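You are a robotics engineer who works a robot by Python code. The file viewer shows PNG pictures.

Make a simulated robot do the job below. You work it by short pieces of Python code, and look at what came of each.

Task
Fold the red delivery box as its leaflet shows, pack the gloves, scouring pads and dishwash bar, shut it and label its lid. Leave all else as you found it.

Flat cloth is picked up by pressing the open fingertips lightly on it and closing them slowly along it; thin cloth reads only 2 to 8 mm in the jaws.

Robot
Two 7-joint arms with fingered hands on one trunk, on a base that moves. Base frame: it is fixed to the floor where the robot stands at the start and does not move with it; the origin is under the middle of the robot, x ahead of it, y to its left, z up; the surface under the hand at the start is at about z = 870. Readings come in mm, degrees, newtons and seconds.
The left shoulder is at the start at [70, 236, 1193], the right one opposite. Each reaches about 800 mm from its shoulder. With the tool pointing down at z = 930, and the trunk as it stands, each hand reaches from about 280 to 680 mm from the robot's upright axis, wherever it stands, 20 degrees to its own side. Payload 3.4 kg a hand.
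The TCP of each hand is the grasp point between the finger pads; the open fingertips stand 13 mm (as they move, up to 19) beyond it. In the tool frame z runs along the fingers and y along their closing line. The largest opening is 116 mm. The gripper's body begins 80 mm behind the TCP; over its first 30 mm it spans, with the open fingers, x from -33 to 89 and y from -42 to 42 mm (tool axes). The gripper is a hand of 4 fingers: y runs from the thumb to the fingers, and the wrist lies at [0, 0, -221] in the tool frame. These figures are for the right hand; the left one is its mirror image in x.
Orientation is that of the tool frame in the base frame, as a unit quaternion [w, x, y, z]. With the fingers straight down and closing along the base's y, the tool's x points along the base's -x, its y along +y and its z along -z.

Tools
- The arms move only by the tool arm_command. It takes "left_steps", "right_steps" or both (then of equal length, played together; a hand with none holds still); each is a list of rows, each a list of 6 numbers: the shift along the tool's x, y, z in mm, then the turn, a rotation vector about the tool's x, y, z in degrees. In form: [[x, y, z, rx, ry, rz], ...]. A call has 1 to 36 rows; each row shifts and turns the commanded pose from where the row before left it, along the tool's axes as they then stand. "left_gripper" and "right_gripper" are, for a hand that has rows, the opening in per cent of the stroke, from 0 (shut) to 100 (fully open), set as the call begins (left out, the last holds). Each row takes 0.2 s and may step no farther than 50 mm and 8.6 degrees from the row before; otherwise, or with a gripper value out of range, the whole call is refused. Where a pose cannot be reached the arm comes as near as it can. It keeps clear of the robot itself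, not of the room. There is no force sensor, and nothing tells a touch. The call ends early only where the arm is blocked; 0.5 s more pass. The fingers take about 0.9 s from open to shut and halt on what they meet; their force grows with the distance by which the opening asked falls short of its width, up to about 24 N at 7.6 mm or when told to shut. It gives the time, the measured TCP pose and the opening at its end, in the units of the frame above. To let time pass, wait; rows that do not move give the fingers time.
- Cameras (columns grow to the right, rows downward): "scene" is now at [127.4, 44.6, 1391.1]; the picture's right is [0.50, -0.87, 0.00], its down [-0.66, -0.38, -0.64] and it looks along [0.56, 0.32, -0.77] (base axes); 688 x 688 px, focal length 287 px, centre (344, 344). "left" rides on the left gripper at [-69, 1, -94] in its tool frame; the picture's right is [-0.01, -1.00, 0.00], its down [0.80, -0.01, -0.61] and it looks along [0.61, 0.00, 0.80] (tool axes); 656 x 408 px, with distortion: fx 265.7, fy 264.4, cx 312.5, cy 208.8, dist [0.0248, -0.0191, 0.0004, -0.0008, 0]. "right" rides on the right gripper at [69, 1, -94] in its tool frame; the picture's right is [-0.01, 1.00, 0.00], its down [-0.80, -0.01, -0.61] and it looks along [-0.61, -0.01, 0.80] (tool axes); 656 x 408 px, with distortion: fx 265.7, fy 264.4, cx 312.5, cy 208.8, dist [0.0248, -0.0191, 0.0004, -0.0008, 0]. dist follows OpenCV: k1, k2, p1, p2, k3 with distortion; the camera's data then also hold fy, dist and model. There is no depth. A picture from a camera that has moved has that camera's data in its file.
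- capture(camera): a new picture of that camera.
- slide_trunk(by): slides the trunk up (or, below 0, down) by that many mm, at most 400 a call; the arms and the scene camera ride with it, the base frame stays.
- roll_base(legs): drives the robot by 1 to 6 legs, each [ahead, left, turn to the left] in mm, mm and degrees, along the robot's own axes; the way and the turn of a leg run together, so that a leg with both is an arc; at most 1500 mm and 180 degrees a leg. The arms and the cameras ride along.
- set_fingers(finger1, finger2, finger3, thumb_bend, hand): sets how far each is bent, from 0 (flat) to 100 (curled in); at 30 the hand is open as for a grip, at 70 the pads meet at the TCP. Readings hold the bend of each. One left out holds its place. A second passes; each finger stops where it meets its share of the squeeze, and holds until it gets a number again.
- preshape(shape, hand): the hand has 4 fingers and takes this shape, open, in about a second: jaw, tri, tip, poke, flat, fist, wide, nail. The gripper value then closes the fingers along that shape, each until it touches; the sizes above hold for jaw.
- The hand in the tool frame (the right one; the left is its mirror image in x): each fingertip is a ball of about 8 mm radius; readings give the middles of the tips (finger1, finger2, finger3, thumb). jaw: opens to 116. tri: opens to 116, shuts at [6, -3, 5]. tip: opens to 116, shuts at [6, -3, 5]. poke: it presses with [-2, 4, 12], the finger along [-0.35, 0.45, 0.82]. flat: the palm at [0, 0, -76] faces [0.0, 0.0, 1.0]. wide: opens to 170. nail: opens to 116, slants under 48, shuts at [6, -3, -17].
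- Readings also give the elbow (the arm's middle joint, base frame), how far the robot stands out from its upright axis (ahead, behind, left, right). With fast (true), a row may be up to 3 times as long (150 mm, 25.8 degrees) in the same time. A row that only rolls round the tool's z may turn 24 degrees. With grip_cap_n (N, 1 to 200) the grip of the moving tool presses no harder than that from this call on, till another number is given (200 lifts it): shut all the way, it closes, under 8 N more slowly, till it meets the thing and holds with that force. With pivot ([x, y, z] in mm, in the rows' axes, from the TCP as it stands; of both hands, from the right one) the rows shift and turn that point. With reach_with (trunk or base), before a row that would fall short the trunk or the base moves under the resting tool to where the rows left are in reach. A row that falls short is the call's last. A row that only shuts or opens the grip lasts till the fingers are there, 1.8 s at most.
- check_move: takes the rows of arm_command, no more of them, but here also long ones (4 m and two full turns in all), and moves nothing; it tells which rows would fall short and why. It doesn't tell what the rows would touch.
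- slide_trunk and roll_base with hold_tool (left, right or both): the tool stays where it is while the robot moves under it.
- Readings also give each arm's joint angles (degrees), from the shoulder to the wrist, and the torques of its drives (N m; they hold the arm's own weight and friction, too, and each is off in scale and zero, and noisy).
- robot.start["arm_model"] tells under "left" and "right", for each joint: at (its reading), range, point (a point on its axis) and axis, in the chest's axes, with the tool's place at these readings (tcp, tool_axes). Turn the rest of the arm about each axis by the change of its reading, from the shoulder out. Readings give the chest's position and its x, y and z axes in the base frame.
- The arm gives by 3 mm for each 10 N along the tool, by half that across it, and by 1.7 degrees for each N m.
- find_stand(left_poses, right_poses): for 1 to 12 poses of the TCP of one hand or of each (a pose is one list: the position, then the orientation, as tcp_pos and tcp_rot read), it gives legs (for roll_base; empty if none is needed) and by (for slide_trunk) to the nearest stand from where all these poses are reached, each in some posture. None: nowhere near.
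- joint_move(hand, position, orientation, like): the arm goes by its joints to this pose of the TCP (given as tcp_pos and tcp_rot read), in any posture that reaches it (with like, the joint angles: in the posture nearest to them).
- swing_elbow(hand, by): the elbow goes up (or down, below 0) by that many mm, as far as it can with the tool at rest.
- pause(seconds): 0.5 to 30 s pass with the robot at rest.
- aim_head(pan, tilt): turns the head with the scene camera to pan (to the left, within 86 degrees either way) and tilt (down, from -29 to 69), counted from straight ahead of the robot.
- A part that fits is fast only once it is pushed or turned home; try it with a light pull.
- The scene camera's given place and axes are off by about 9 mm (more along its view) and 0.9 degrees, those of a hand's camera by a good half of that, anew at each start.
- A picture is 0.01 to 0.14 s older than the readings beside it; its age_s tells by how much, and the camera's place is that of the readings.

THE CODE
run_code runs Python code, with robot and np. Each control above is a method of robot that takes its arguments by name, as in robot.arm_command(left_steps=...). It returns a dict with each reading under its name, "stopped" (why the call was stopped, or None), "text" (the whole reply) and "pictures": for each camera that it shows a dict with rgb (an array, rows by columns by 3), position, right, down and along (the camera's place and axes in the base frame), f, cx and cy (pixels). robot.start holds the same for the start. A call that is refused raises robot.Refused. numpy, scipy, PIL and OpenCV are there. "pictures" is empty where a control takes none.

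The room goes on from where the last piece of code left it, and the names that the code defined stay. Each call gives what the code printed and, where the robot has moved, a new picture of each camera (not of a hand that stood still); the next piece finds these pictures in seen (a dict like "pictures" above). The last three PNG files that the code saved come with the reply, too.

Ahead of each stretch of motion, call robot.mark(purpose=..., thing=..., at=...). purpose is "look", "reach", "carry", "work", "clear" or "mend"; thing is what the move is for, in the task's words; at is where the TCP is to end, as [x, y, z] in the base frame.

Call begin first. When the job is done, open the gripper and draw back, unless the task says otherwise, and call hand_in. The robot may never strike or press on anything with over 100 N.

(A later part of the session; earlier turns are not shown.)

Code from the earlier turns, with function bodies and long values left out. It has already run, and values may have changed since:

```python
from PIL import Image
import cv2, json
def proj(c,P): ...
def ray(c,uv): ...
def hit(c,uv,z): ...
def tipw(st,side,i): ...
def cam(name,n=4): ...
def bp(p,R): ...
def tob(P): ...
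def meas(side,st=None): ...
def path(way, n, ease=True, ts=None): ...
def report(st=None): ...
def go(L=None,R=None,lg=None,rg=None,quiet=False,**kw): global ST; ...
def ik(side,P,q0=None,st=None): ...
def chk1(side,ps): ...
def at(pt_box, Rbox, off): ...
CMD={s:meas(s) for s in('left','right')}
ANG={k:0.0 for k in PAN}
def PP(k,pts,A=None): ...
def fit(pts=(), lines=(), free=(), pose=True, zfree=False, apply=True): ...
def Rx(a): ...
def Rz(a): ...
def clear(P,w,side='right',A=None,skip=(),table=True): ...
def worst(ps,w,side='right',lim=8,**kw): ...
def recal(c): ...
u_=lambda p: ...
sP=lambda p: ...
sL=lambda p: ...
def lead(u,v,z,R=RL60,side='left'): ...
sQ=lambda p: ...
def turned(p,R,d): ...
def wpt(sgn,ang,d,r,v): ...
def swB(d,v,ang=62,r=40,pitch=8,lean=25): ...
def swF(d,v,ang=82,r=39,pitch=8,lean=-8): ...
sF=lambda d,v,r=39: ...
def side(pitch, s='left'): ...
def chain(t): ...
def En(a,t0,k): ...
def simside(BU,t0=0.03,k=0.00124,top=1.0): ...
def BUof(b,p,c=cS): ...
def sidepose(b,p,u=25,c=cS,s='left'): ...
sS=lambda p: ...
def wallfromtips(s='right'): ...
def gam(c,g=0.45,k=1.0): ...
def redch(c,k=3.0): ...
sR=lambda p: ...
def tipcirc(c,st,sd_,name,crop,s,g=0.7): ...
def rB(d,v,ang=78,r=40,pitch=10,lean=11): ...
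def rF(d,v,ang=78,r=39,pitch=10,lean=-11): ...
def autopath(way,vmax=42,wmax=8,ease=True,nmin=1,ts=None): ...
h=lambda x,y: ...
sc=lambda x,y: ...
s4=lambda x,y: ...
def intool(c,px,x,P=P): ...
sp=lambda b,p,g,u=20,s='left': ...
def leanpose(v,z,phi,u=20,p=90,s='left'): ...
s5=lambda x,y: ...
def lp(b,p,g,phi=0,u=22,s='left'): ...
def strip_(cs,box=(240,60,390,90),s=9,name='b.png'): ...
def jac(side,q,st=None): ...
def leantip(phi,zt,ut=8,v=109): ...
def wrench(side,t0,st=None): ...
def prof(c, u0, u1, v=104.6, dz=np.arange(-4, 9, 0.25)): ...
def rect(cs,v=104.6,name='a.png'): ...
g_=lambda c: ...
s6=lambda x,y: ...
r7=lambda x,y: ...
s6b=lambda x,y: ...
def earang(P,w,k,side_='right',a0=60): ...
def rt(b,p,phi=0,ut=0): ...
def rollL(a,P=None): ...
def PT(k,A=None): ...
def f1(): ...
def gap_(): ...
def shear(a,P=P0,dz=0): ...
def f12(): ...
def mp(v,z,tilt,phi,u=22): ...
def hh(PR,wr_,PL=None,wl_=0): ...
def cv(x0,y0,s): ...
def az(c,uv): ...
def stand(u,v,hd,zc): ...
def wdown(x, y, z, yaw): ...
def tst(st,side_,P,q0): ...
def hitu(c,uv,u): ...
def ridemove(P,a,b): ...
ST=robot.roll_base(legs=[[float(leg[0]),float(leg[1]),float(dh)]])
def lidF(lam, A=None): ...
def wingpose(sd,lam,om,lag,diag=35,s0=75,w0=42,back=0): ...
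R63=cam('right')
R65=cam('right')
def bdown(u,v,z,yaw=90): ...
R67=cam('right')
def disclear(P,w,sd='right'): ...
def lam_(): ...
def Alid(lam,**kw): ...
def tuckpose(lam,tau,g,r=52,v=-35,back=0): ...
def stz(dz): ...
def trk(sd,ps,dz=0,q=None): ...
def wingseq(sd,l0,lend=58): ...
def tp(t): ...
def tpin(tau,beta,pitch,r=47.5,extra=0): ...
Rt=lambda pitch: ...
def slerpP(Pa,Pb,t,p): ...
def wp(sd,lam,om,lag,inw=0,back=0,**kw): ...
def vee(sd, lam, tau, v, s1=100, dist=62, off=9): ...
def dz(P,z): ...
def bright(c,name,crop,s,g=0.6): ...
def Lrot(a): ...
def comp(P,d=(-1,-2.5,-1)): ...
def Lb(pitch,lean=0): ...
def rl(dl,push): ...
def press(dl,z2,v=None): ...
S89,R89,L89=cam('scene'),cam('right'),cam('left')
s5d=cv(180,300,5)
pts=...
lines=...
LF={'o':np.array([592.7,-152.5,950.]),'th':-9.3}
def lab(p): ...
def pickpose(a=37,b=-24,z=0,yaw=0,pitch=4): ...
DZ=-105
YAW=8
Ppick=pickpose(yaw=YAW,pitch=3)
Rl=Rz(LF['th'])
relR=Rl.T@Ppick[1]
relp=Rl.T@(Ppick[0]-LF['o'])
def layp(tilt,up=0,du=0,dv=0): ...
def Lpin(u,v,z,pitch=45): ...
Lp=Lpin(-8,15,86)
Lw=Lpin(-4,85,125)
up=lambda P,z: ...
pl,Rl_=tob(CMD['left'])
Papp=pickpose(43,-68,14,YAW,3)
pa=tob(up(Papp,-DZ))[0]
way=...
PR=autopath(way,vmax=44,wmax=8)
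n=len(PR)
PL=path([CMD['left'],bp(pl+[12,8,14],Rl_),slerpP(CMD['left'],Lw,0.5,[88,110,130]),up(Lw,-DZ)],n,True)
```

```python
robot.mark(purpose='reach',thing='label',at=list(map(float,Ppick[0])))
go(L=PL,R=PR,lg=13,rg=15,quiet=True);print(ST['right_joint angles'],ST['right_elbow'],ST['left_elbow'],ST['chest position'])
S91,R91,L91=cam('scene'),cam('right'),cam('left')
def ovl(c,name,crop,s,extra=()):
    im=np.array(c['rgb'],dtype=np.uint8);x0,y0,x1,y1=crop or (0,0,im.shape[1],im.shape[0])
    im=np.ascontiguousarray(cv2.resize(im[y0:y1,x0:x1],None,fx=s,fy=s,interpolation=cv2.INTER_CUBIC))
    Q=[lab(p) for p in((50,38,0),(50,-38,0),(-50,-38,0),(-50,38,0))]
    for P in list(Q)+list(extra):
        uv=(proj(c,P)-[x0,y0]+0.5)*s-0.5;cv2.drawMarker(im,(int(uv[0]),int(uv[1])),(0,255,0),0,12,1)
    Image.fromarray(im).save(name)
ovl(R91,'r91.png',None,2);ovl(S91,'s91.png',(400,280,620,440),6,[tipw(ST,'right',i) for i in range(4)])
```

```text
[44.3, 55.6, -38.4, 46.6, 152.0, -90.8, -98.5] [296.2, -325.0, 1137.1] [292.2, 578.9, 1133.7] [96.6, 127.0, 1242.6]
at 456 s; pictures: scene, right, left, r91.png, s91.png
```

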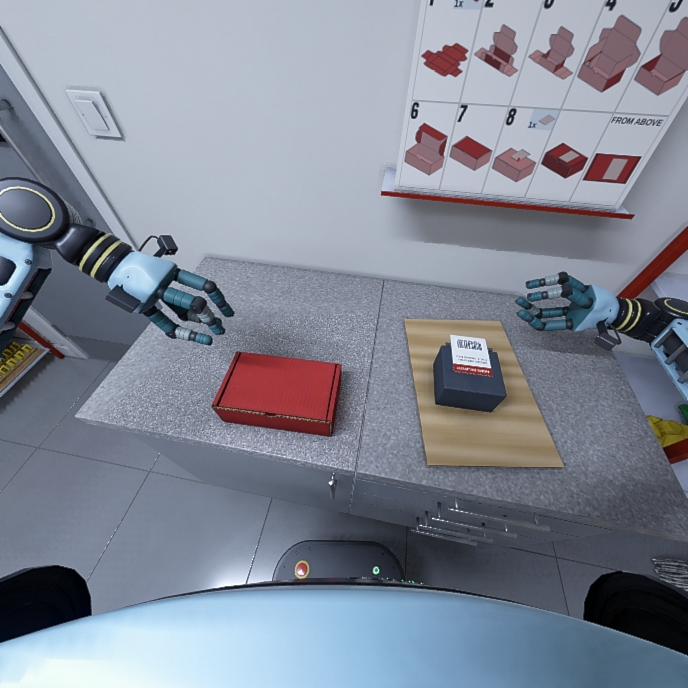

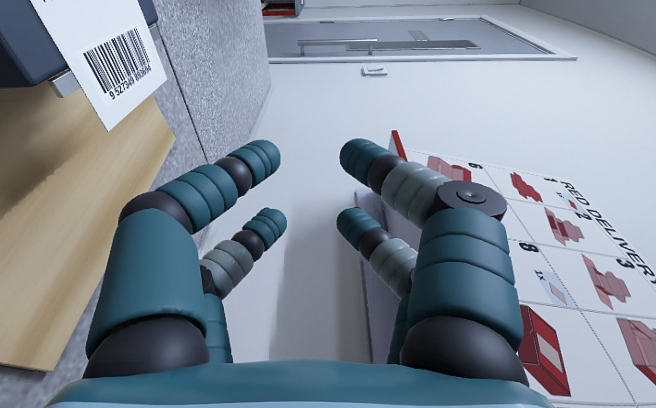

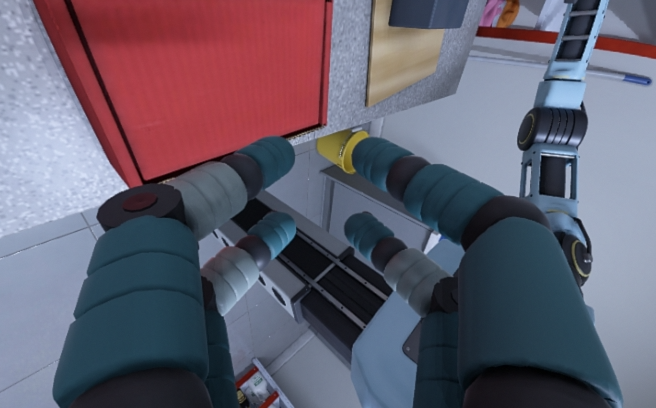

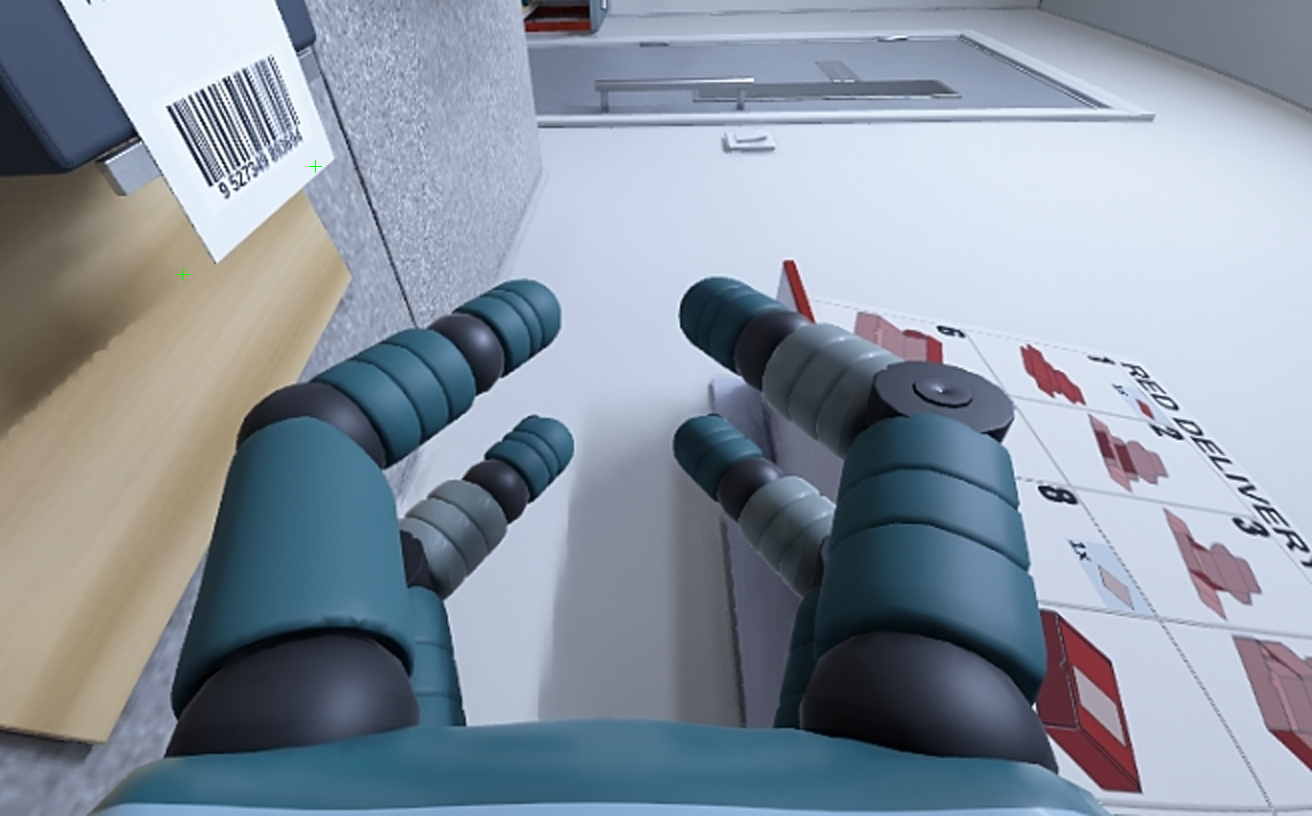

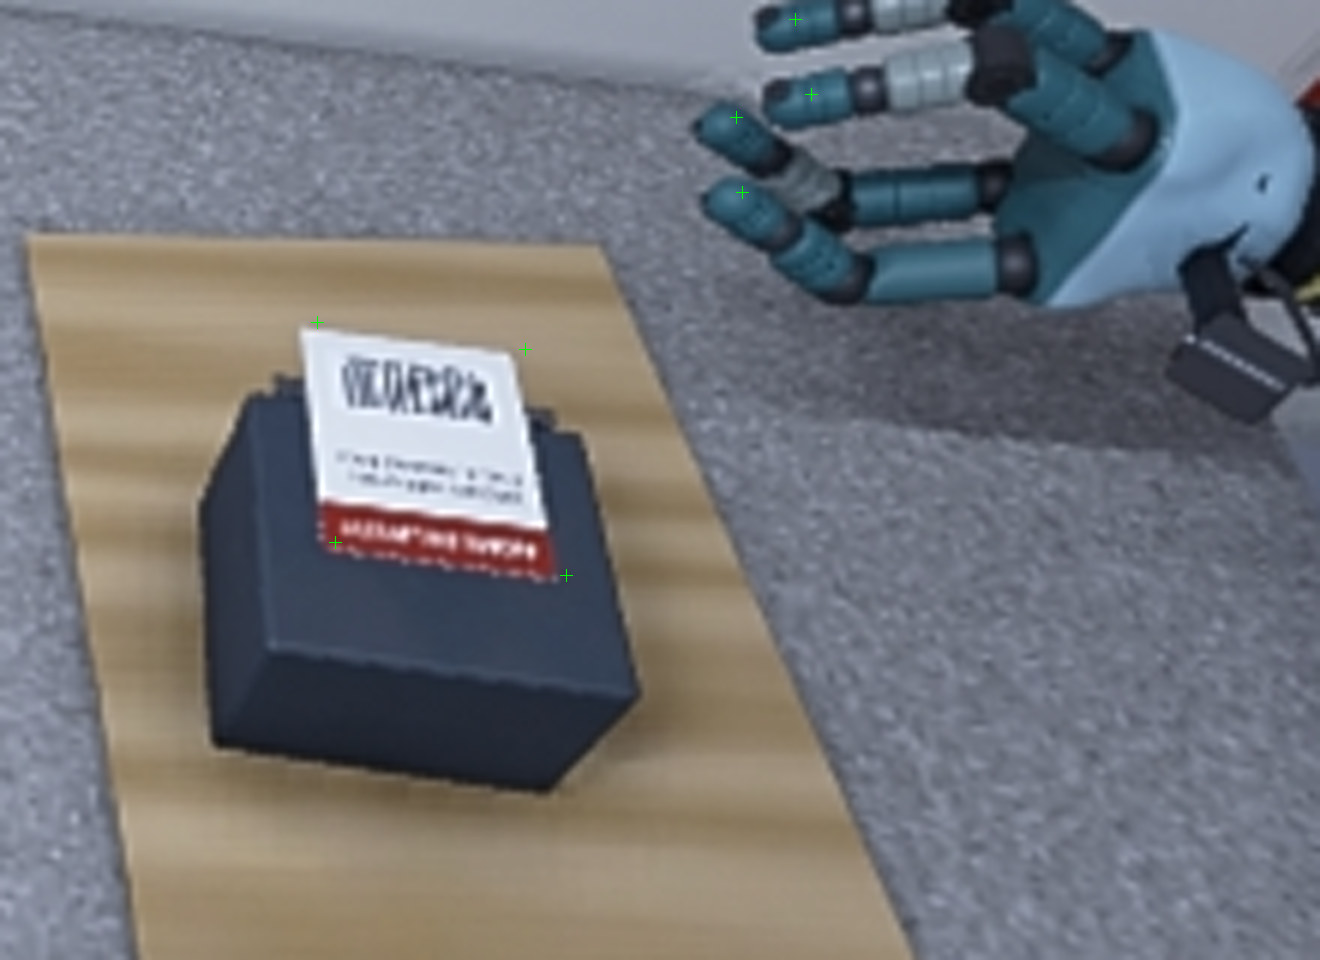

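```python
print(min(disclear(up(CMD['right'],-z),26) for z in range(0,106,5)),{k:round(x) for k,x in clear(up(CMD['left'],-100),23,'left').items() if x<45})
robot.mark(purpose='reach',thing='label',at=list(map(float,Ppick[0])))
z0=ST['chest position'][2]
ST=robot.slide_trunk(by=-100)
print(ST['chest position'][2]-z0)
for s in CMD: CMD[s]=up(CMD[s],-100)
report()
S92,R92,L92=cam('scene'),cam('right'),cam('left')
ovl(R92,'r92.png',(150,0,450,260),4);ovl(S92,'s92.png',(420,220,640,400),6,[tipw(ST,'right',i) for i in range(4)]);bright(R91,'a.png',(0,0,200,150),6,1)
```

```text
24 {}
-99.59999999999991
t 457.5 stopped None
left tcp(box) [ -4.2  73.7 146.1] err(box) [-0.2 -0.7 -0.9] rot err [0.6 0.4 0.4] w 23.0 wide [63.0, 62.0, 63.0, 62.0]
   tips tool [[-19.3, 19.0, 3.7], [19.1, 18.7, 5.7], [18.6, -19.5, 3.7], [-17.6, -19.0, 3.5]]
   tips box [[14.9, 84.8, 130.0], [-23.5, 82.9, 129.1], [-22.6, 57.0, 157.2], [13.6, 57.8, 156.8]]
   q [39.7, 55.2, -19.8, 105.9, 110.0, -97.5, 125.3] tau [8.38, 4.36, 5.07, 1.29, 0.48, 0.45, -0.06]
right tcp(box) [ 182.2 -462.5   97.7] err(box) [-2.9  2.5 -1.3] rot err [ 0.1  0.1 -0. ] w 25.0 wide [61.0, 61.0, 61.0, 61.0]
   tips tool [[18.9, 21.8, 3.8], [-18.7, 21.1, 5.0], [-19.5, -21.3, 5.0], [18.8, -20.7, 5.7]]
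   tips box [[164.5, -454.4, 119.3], [201.7, -459.7, 118.5], [202.0, -461.9, 76.1], [164.4, -454.7, 76.8]]
   q [44.2, 55.6, -38.4, 46.8, 152.0, -90.6, -98.5] tau [9.97, 7.06, 4.97, 2.07, 0.9, -0.39, 0.05]
at 457 s; pictures: scene, right, left, r92.png, s92.png, a.png
```

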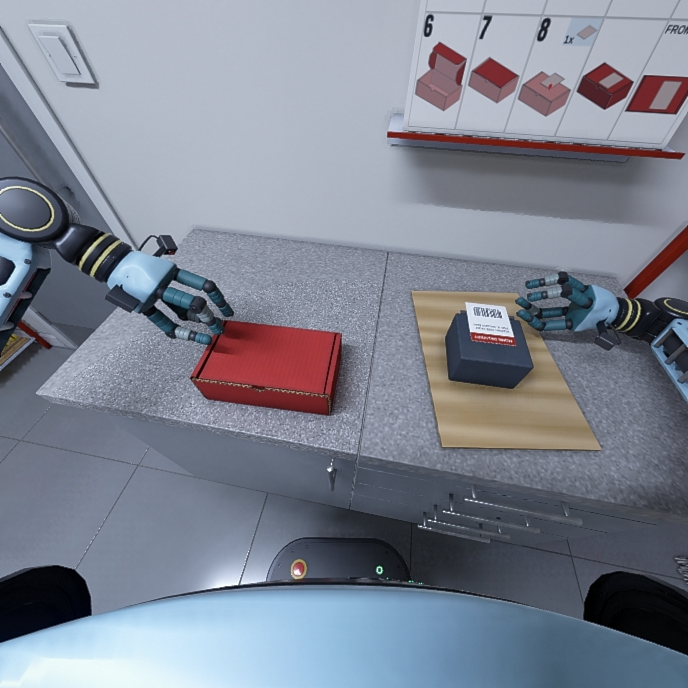

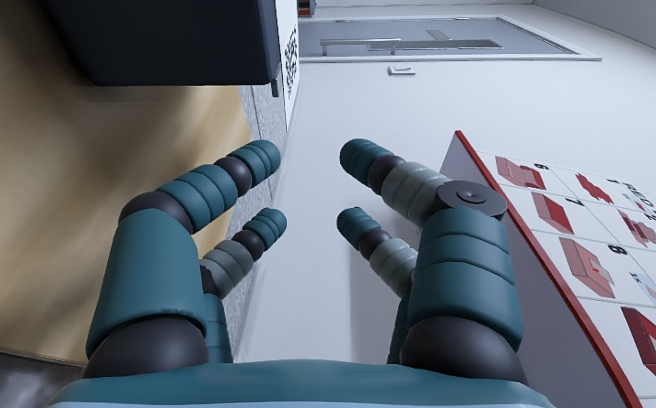

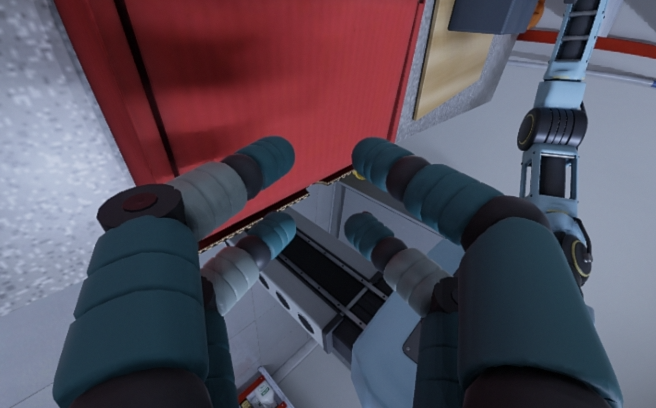

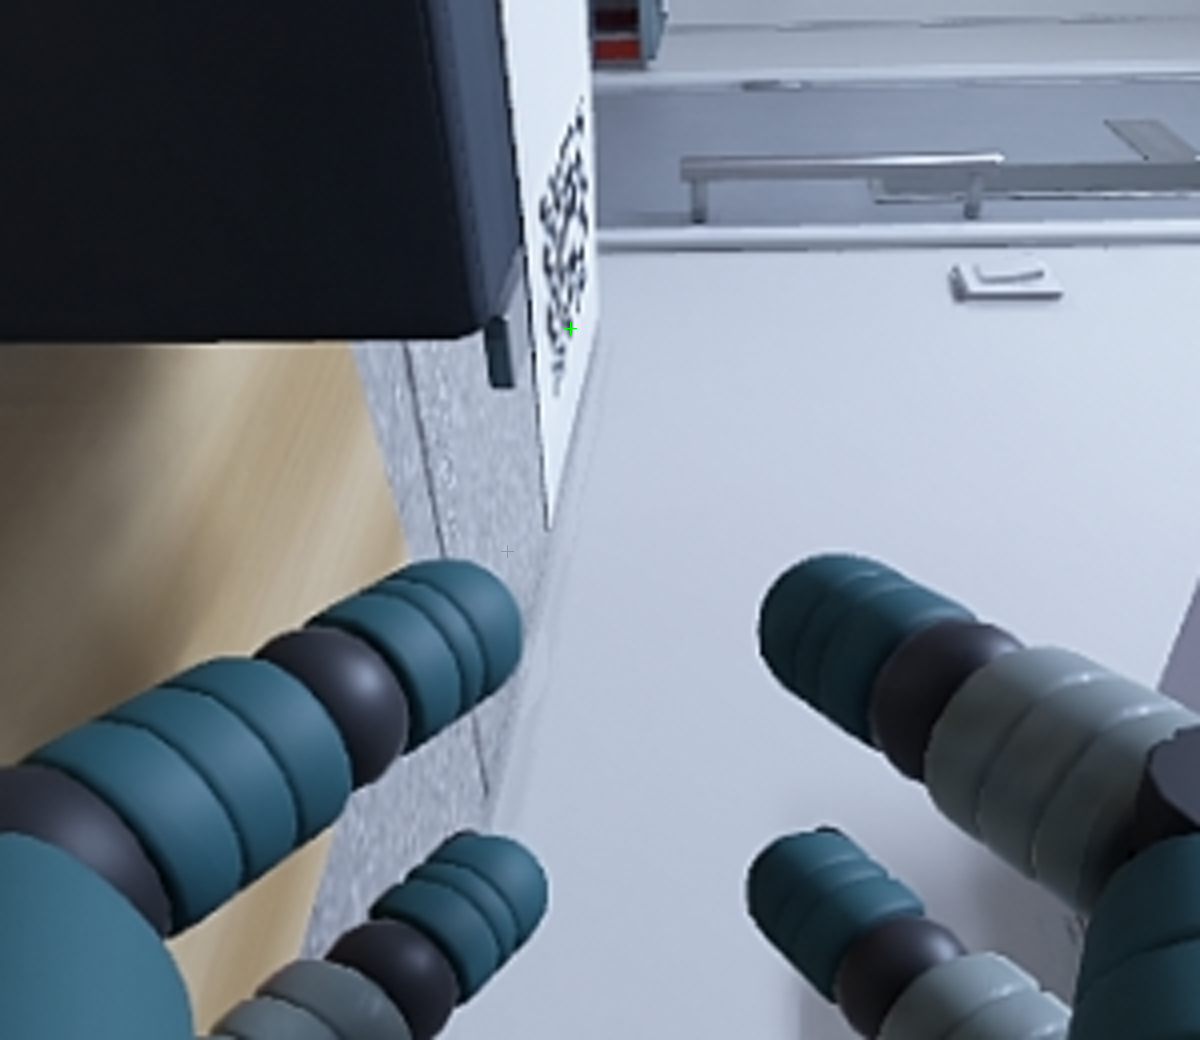

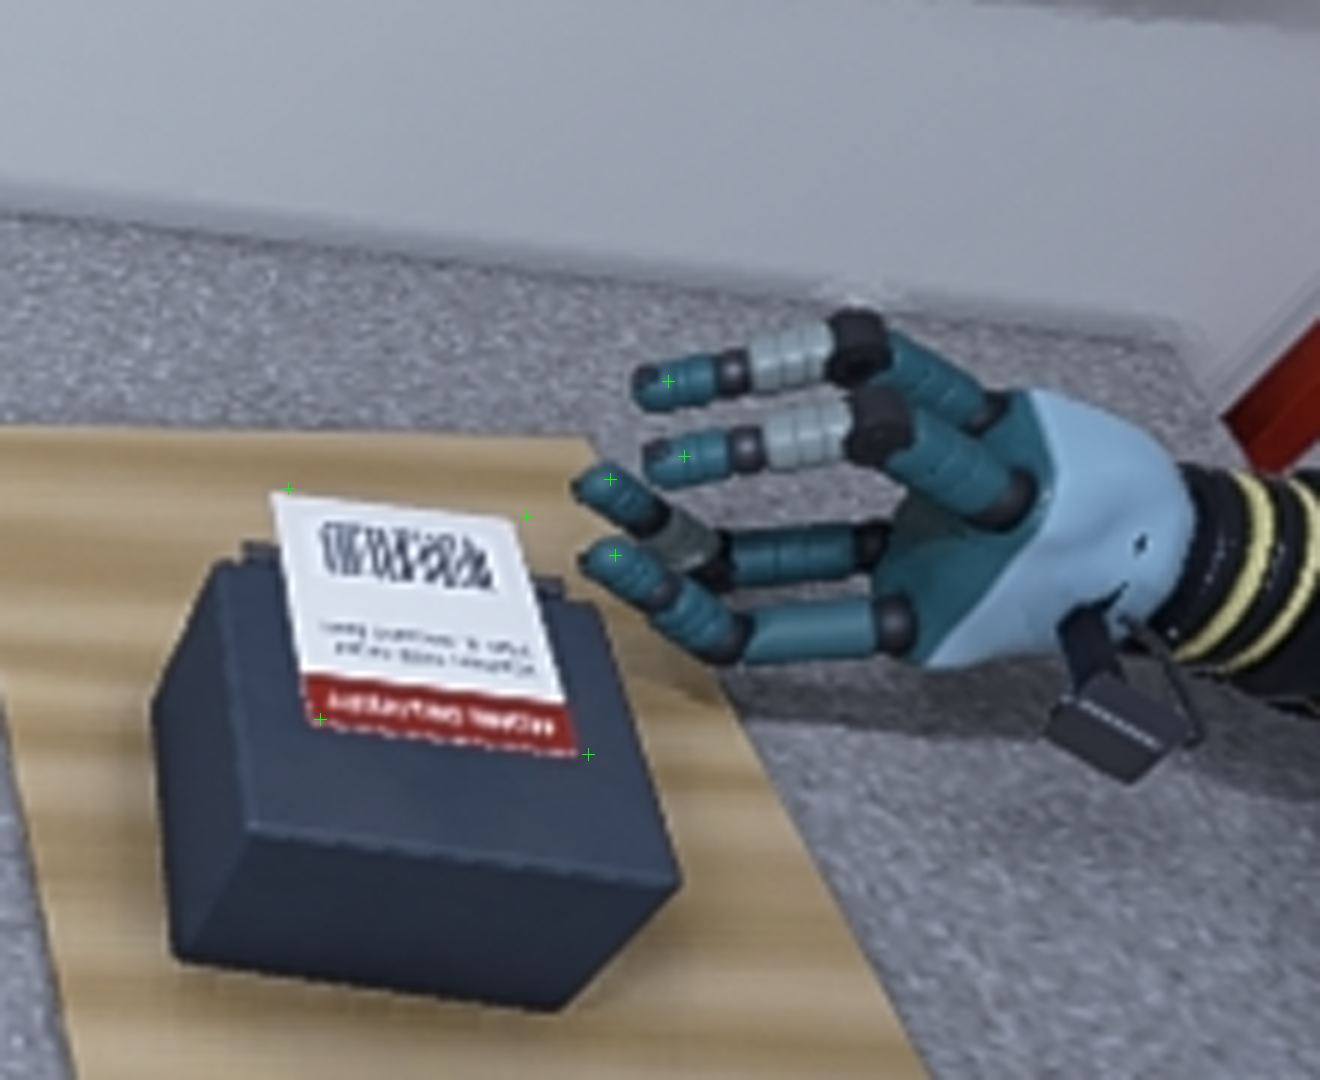

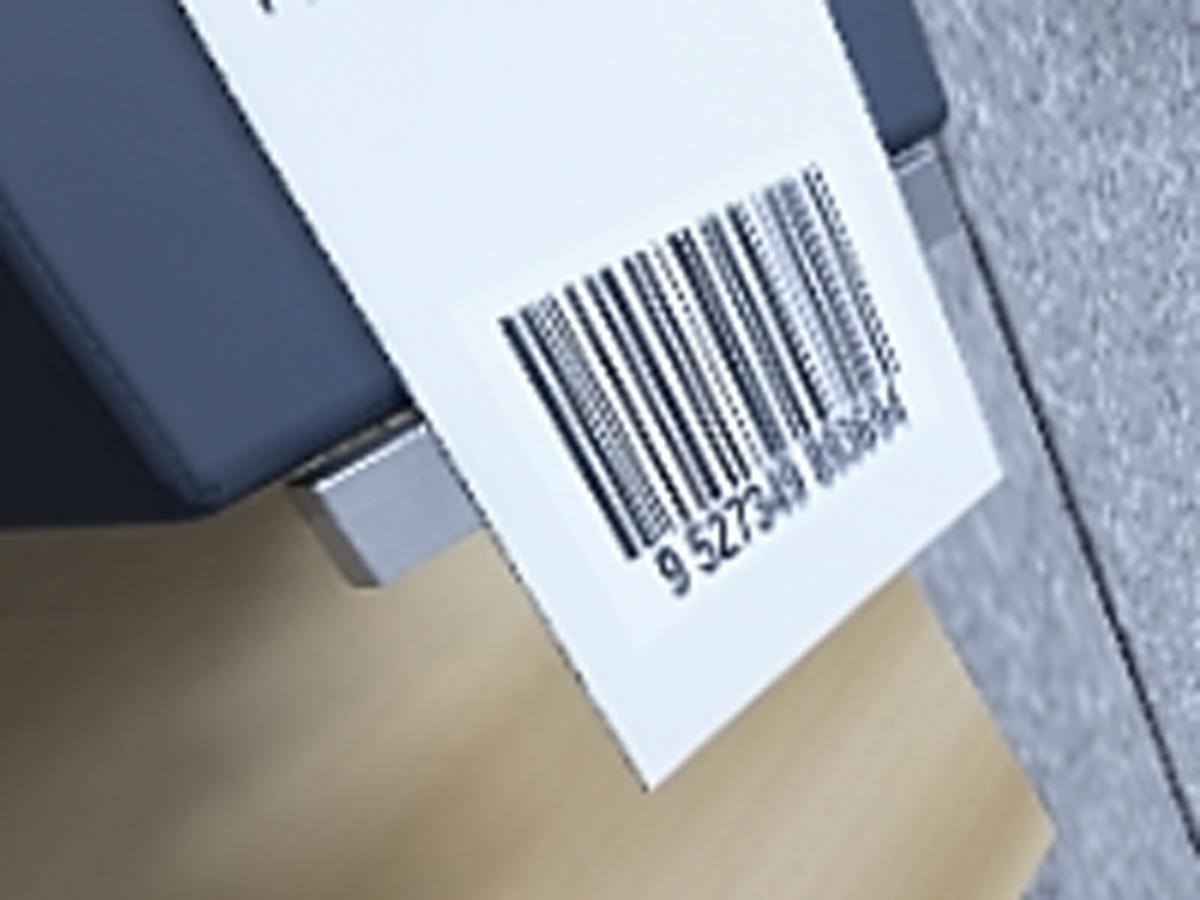

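```python
a6=cv(0,0,6);r4=cv(150,0,4);s6=cv(420,220,6)
def tr(*obs):
    A=np.zeros((3,3));b=np.zeros(3)
    for c,uv in obs:
        d=ray(c,uv);d=d/np.linalg.norm(d);M=np.eye(3)-np.outer(d,d);A+=M;b+=M@c['position']
    P=np.linalg.solve(A,b);return P,[np.round(proj(c,P)-uv,1).tolist() for c,uv in obs]
T={}
T['fr']=tr((R91,a6(650,792)),(R92,r4(549,530)))
T['fl']=tr((R91,a6(1003,474)),(R92,r4(598,312)))
T['lip_r_top']=tr((R91,a6(378,587)),(R92,r4(513,386)))
T['dis_fr']=tr((R91,a6(205,505)),(R92,r4(481,322)))
for k,(P,r) in T.items(): print(k,P.round(1),r,'label frame',(Rz(LF['th']).T@(P-LF['o'])).round(1))
for k,uv in dict(fl=(270,492),fr=(511,520),nl=(311,726),nr=(580,758)).items(): print(k,hit(S92,s6(*uv),954).round(1))
for i,uv in zip((0,1,2,3),((665,462),(655,388),(597,487),(603,561))):
    P=tipw(ST,'right',i);print(i,(hit(S92,s6(*uv),P[2])-P).round(1))
```

```text
fr [ 637.7 -191.5  954.5] [[0.0, 0.2], [-0.0, -0.2]] label frame [ 50.7 -31.2   4.5]
fl [ 648.6 -116.7  954.5] [[0.0, 0.1], [-0.0, -0.1]] label frame [49.4 44.3  4.5]
lip_r_top [ 612.  -199.3  954.5] [[0.1, 0.2], [-0.0, -0.2]] label frame [ 26.6 -43.1   4.5]
dis_fr [ 601.7 -205.1  953.5] [[-0.1, -0.1], [0.0, 0.2]] label frame [ 17.4 -50.5   3.5]
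fl [ 642.3 -114.1  954. ]
fr [ 630.3 -189.2  954. ]
nl [ 543.7 -101.   954. ]
nr [ 532.8 -176.   954. ]
0 [-2.4  6.9  0. ]
1 [-3.4  5.8  0. ]
2 [-3.7  5.8  0. ]
3 [-2.7  5.2  0. ]
at 457 s; pictures: none, as the robot has not moved
```

```python
fr,fl=T['fr'][0],T['fl'][0]
LF['th']=-8.8;LF['o']=(fr+fl)/2-Rz(LF['th'])@np.array([50,0,0]);print(LF)
errR=meas('right',ST)[0]-CMD['right'][0];print(errR)
def pickpose(a=39,b=-25,z=0,yaw=8,pitch=3,e=0.7):
    R=Rz(LF['th'])@Rz(-yaw)@side(pitch,'right');return (lab([a,b,z])-R@np.array([19,0.7,4.5])-e*errR,R)
Ppick=pickpose()
PR=autopath([CMD['right'],pickpose(41,-54,1),Ppick],vmax=18,nmin=4)
for P in PR: print((Rz(LF['th']).T@(P[0]+P[1]@np.array([19,0,4.5])-LF['o'])).round(1))
c=chk1('right',PR);print(c)
robot.mark(purpose='reach',thing='label',at=list(map(float,Ppick[0])))
go(R=PR,rg=15)
print([(Rz(LF['th']).T@(tipw(ST,'right',i)-LF['o'])).round(1) for i in range(4)])
S93,R93=cam('scene'),cam('right')
ovl(R93,'r93.png',(170,30,470,290),4,[tipw(ST,'right',i) for i in range(4)]);ovl(S93,'s93.png',(430,240,600,380),7)
```

```text
{'o': array([ 593.7, -146.4,  954.5]), 'th': -8.8}
[-2.5  2.9 -1.3]
[ 42.9 -67.9   7.7]
[ 43.  -53.1   1. ]
[ 42.  -36.1   0.3]
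[ 41.1 -26.8   0.2]
every row is in reach
t 458.8 stopped None
left tcp(box) [ -3.8  73.8 145.6] err(box) [ 0.2 -0.6 -1.4] rot err [0.2 0.5 0.5] w 23.0 wide [63.0, 62.0, 63.0, 62.0]
   tips tool [[-19.3, 19.0, 3.7], [19.1, 18.7, 5.7], [18.6, -19.5, 3.7], [-17.6, -19.0, 3.5]]
   tips box [[15.3, 84.9, 129.4], [-23.1, 82.9, 128.5], [-22.1, 57.2, 156.9], [14.1, 58.0, 156.4]]
   q [39.9, 55.1, -19.9, 105.8, 110.0, -97.7, 125.5] tau [8.39, 4.82, 5.39, 1.72, 0.56, 0.39, -0.07]
right tcp(box) [ 180.8 -415.4   82.3] err(box) [-4.2  1.6 -2.5] rot err [0.1 0.2 0. ] w 25.0 wide [61.0, 61.0, 61.0, 61.0]
   tips tool [[18.9, 21.8, 3.8], [-18.7, 21.1, 5.0], [-19.5, -21.3, 5.0], [18.8, -20.7, 5.7]]
   tips box [[163.1, -407.6, 104.0], [200.4, -412.5, 103.0], [200.6, -414.7, 60.7], [163.0, -407.8, 61.4]]
   q [35.3, 51.1, -26.6, 56.6, 143.7, -84.4, -94.7] tau [9.83, 7.39, 5.45, 2.99, 0.97, -0.2, 0.06]
[array([ 37.1, -24.9,  19.7]), array([ 74.5, -28.9,  18.8]), array([ 74.8, -31.1, -23.6]), array([ 37. , -25.1, -22.9])]
at 459 s; pictures: scene, right, r93.png, s93.png
```

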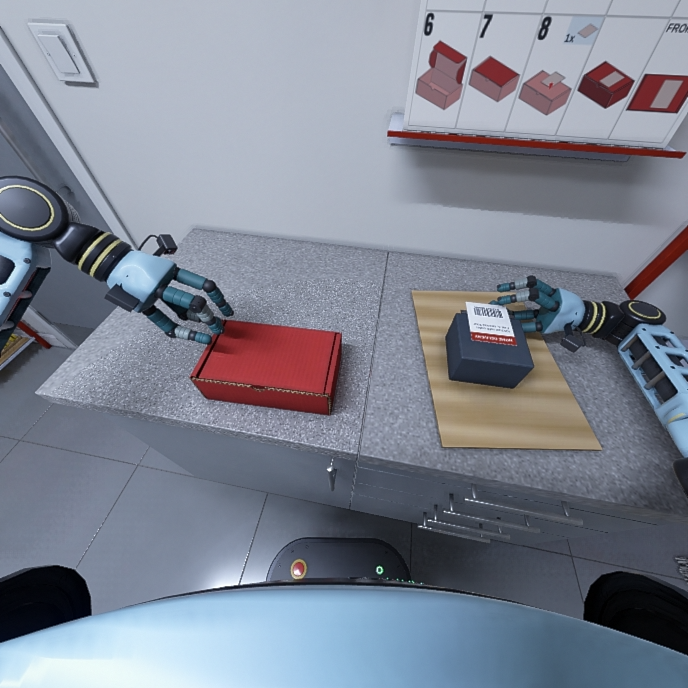

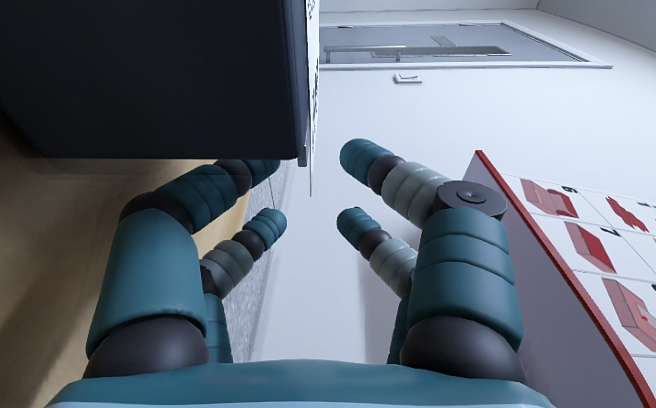

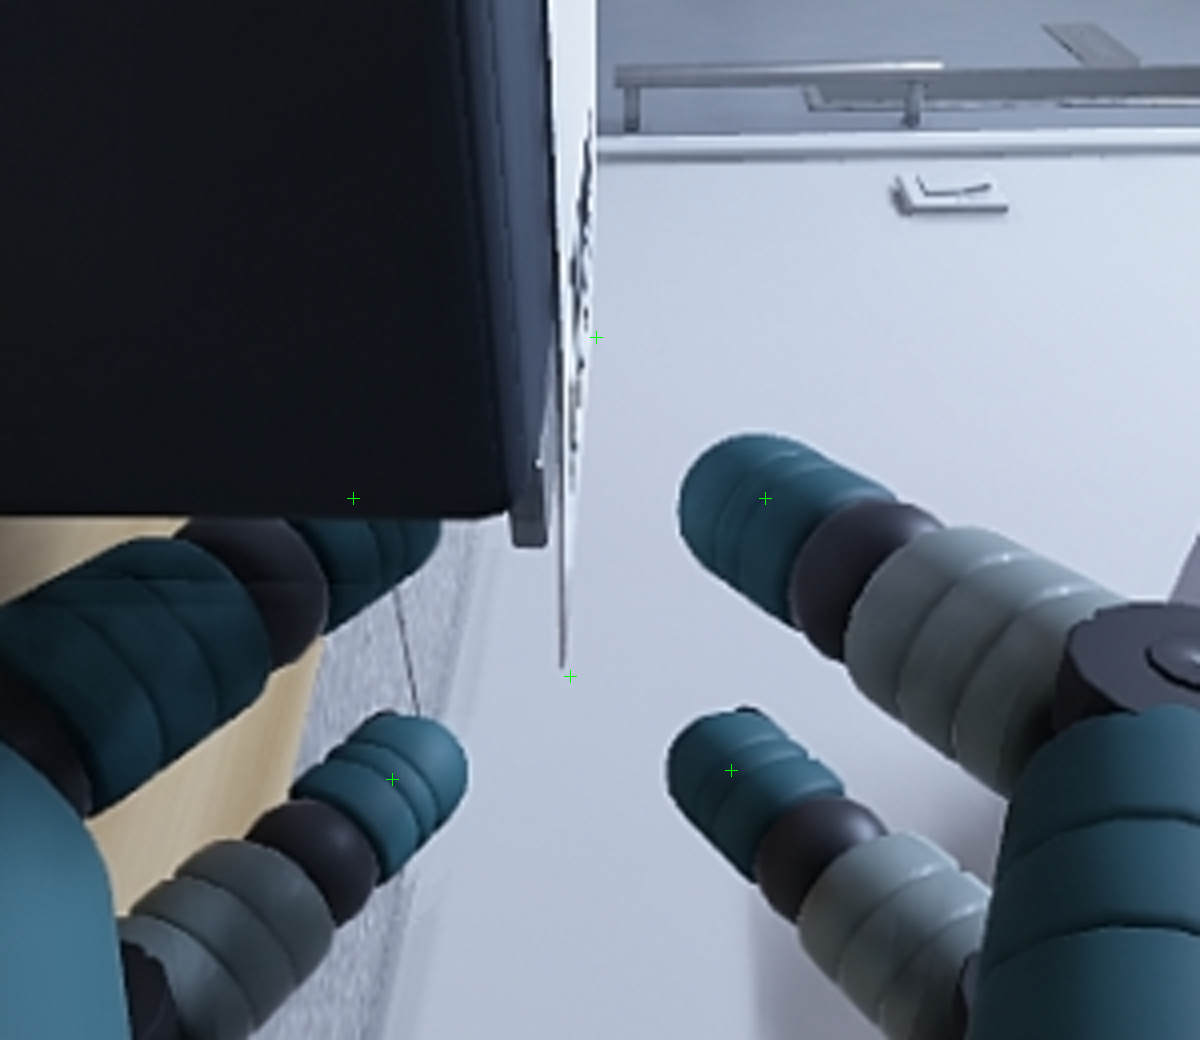

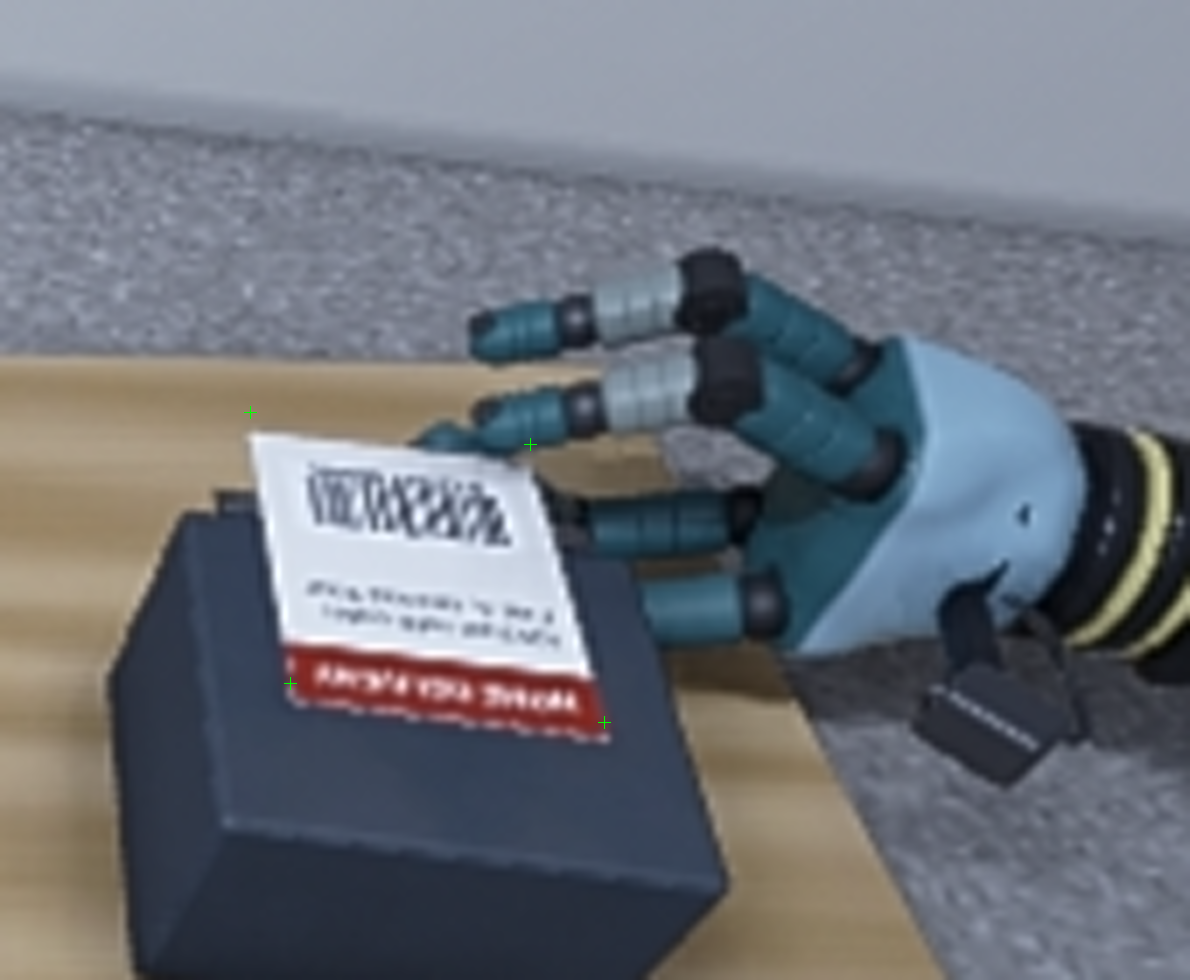

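```python
go(R=[CMD['right']],rg=0,grip_cap_n=14,quiet=True);print(ST['right_width'],ST['right_fingertips'],ST['right_bend'])
t0=np.array(ST['right_joint torques']);R94=cam('right')
Pg=CMD['right'];mv=lambda P,d:(P[0]+Rz(LF['th'])@np.array(d,float),P[1])
PR=[mv(Pg,d) for d in((2,0,2),(5,1,6),(9,3,12))]
robot.mark(purpose='carry',thing='label',at=list(map(float,layp(28)[0])))
go(R=PR,rg=0);wrench('right',t0)
S95,R95=cam('scene'),cam('right')
ovl(R94,'r94.png',(170,0,470,260),3);ovl(R95,'r95.png',(170,0,470,260),4);ovl(S95,'s95.png',(430,240,600,400),7)
```

```text
0.3 [[18.8, 6.9, 3.6], [-19.0, 5.6, 3.7], [-19.1, -5.2, 3.9], [18.8, -3.3, 4.1]] [71.0, 71.0, 71.0, 71.0]
t 462.8 stopped None
left tcp(box) [ -6.   73.  144.2] err(box) [-2.  -1.4 -2.8] rot err [0.2 0.5 0.5] w 23.0 wide [63.0, 62.0, 63.0, 62.0]
   tips tool [[-19.3, 19.0, 3.7], [19.1, 18.7, 5.7], [18.6, -19.5, 3.7], [-17.6, -19.0, 3.5]]
   tips box [[13.1, 84.1, 128.0], [-25.3, 82.1, 127.1], [-24.4, 56.4, 155.5], [11.8, 57.2, 155.0]]
   q [39.9, 55.1, -19.9, 105.8, 110.0, -97.7, 125.4] tau [8.7, 4.78, 5.11, 1.49, 0.55, 0.41, -0.03]
right tcp(box) [ 192.  -412.8   94.9] err(box) [-2.1  1.4 -1.9] rot err [ 0.1  0.1 -0. ] w 0.3 wide [71.0, 71.0, 71.0, 71.0]
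   tips tool [[18.8, 6.9, 3.6], [-19.0, 5.6, 3.7], [-19.1, -5.2, 3.9], [18.8, -3.3, 4.1]]
   tips box [[174.1, -405.9, 101.7], [211.4, -412.0, 100.3], [211.4, -412.4, 89.5], [174.1, -405.9, 91.4]]
   q [38.8, 49.8, -27.1, 54.3, 142.2, -85.2, -93.2] tau [9.99, 6.94, 5.23, 3.2, 0.93, -0.17, 0.11]
F [ 8.3 -7.2 -2.5] M [ 272.   -7. 2019.]
at 463 s; pictures: scene, right, r94.png, r95.png, s95.png
```

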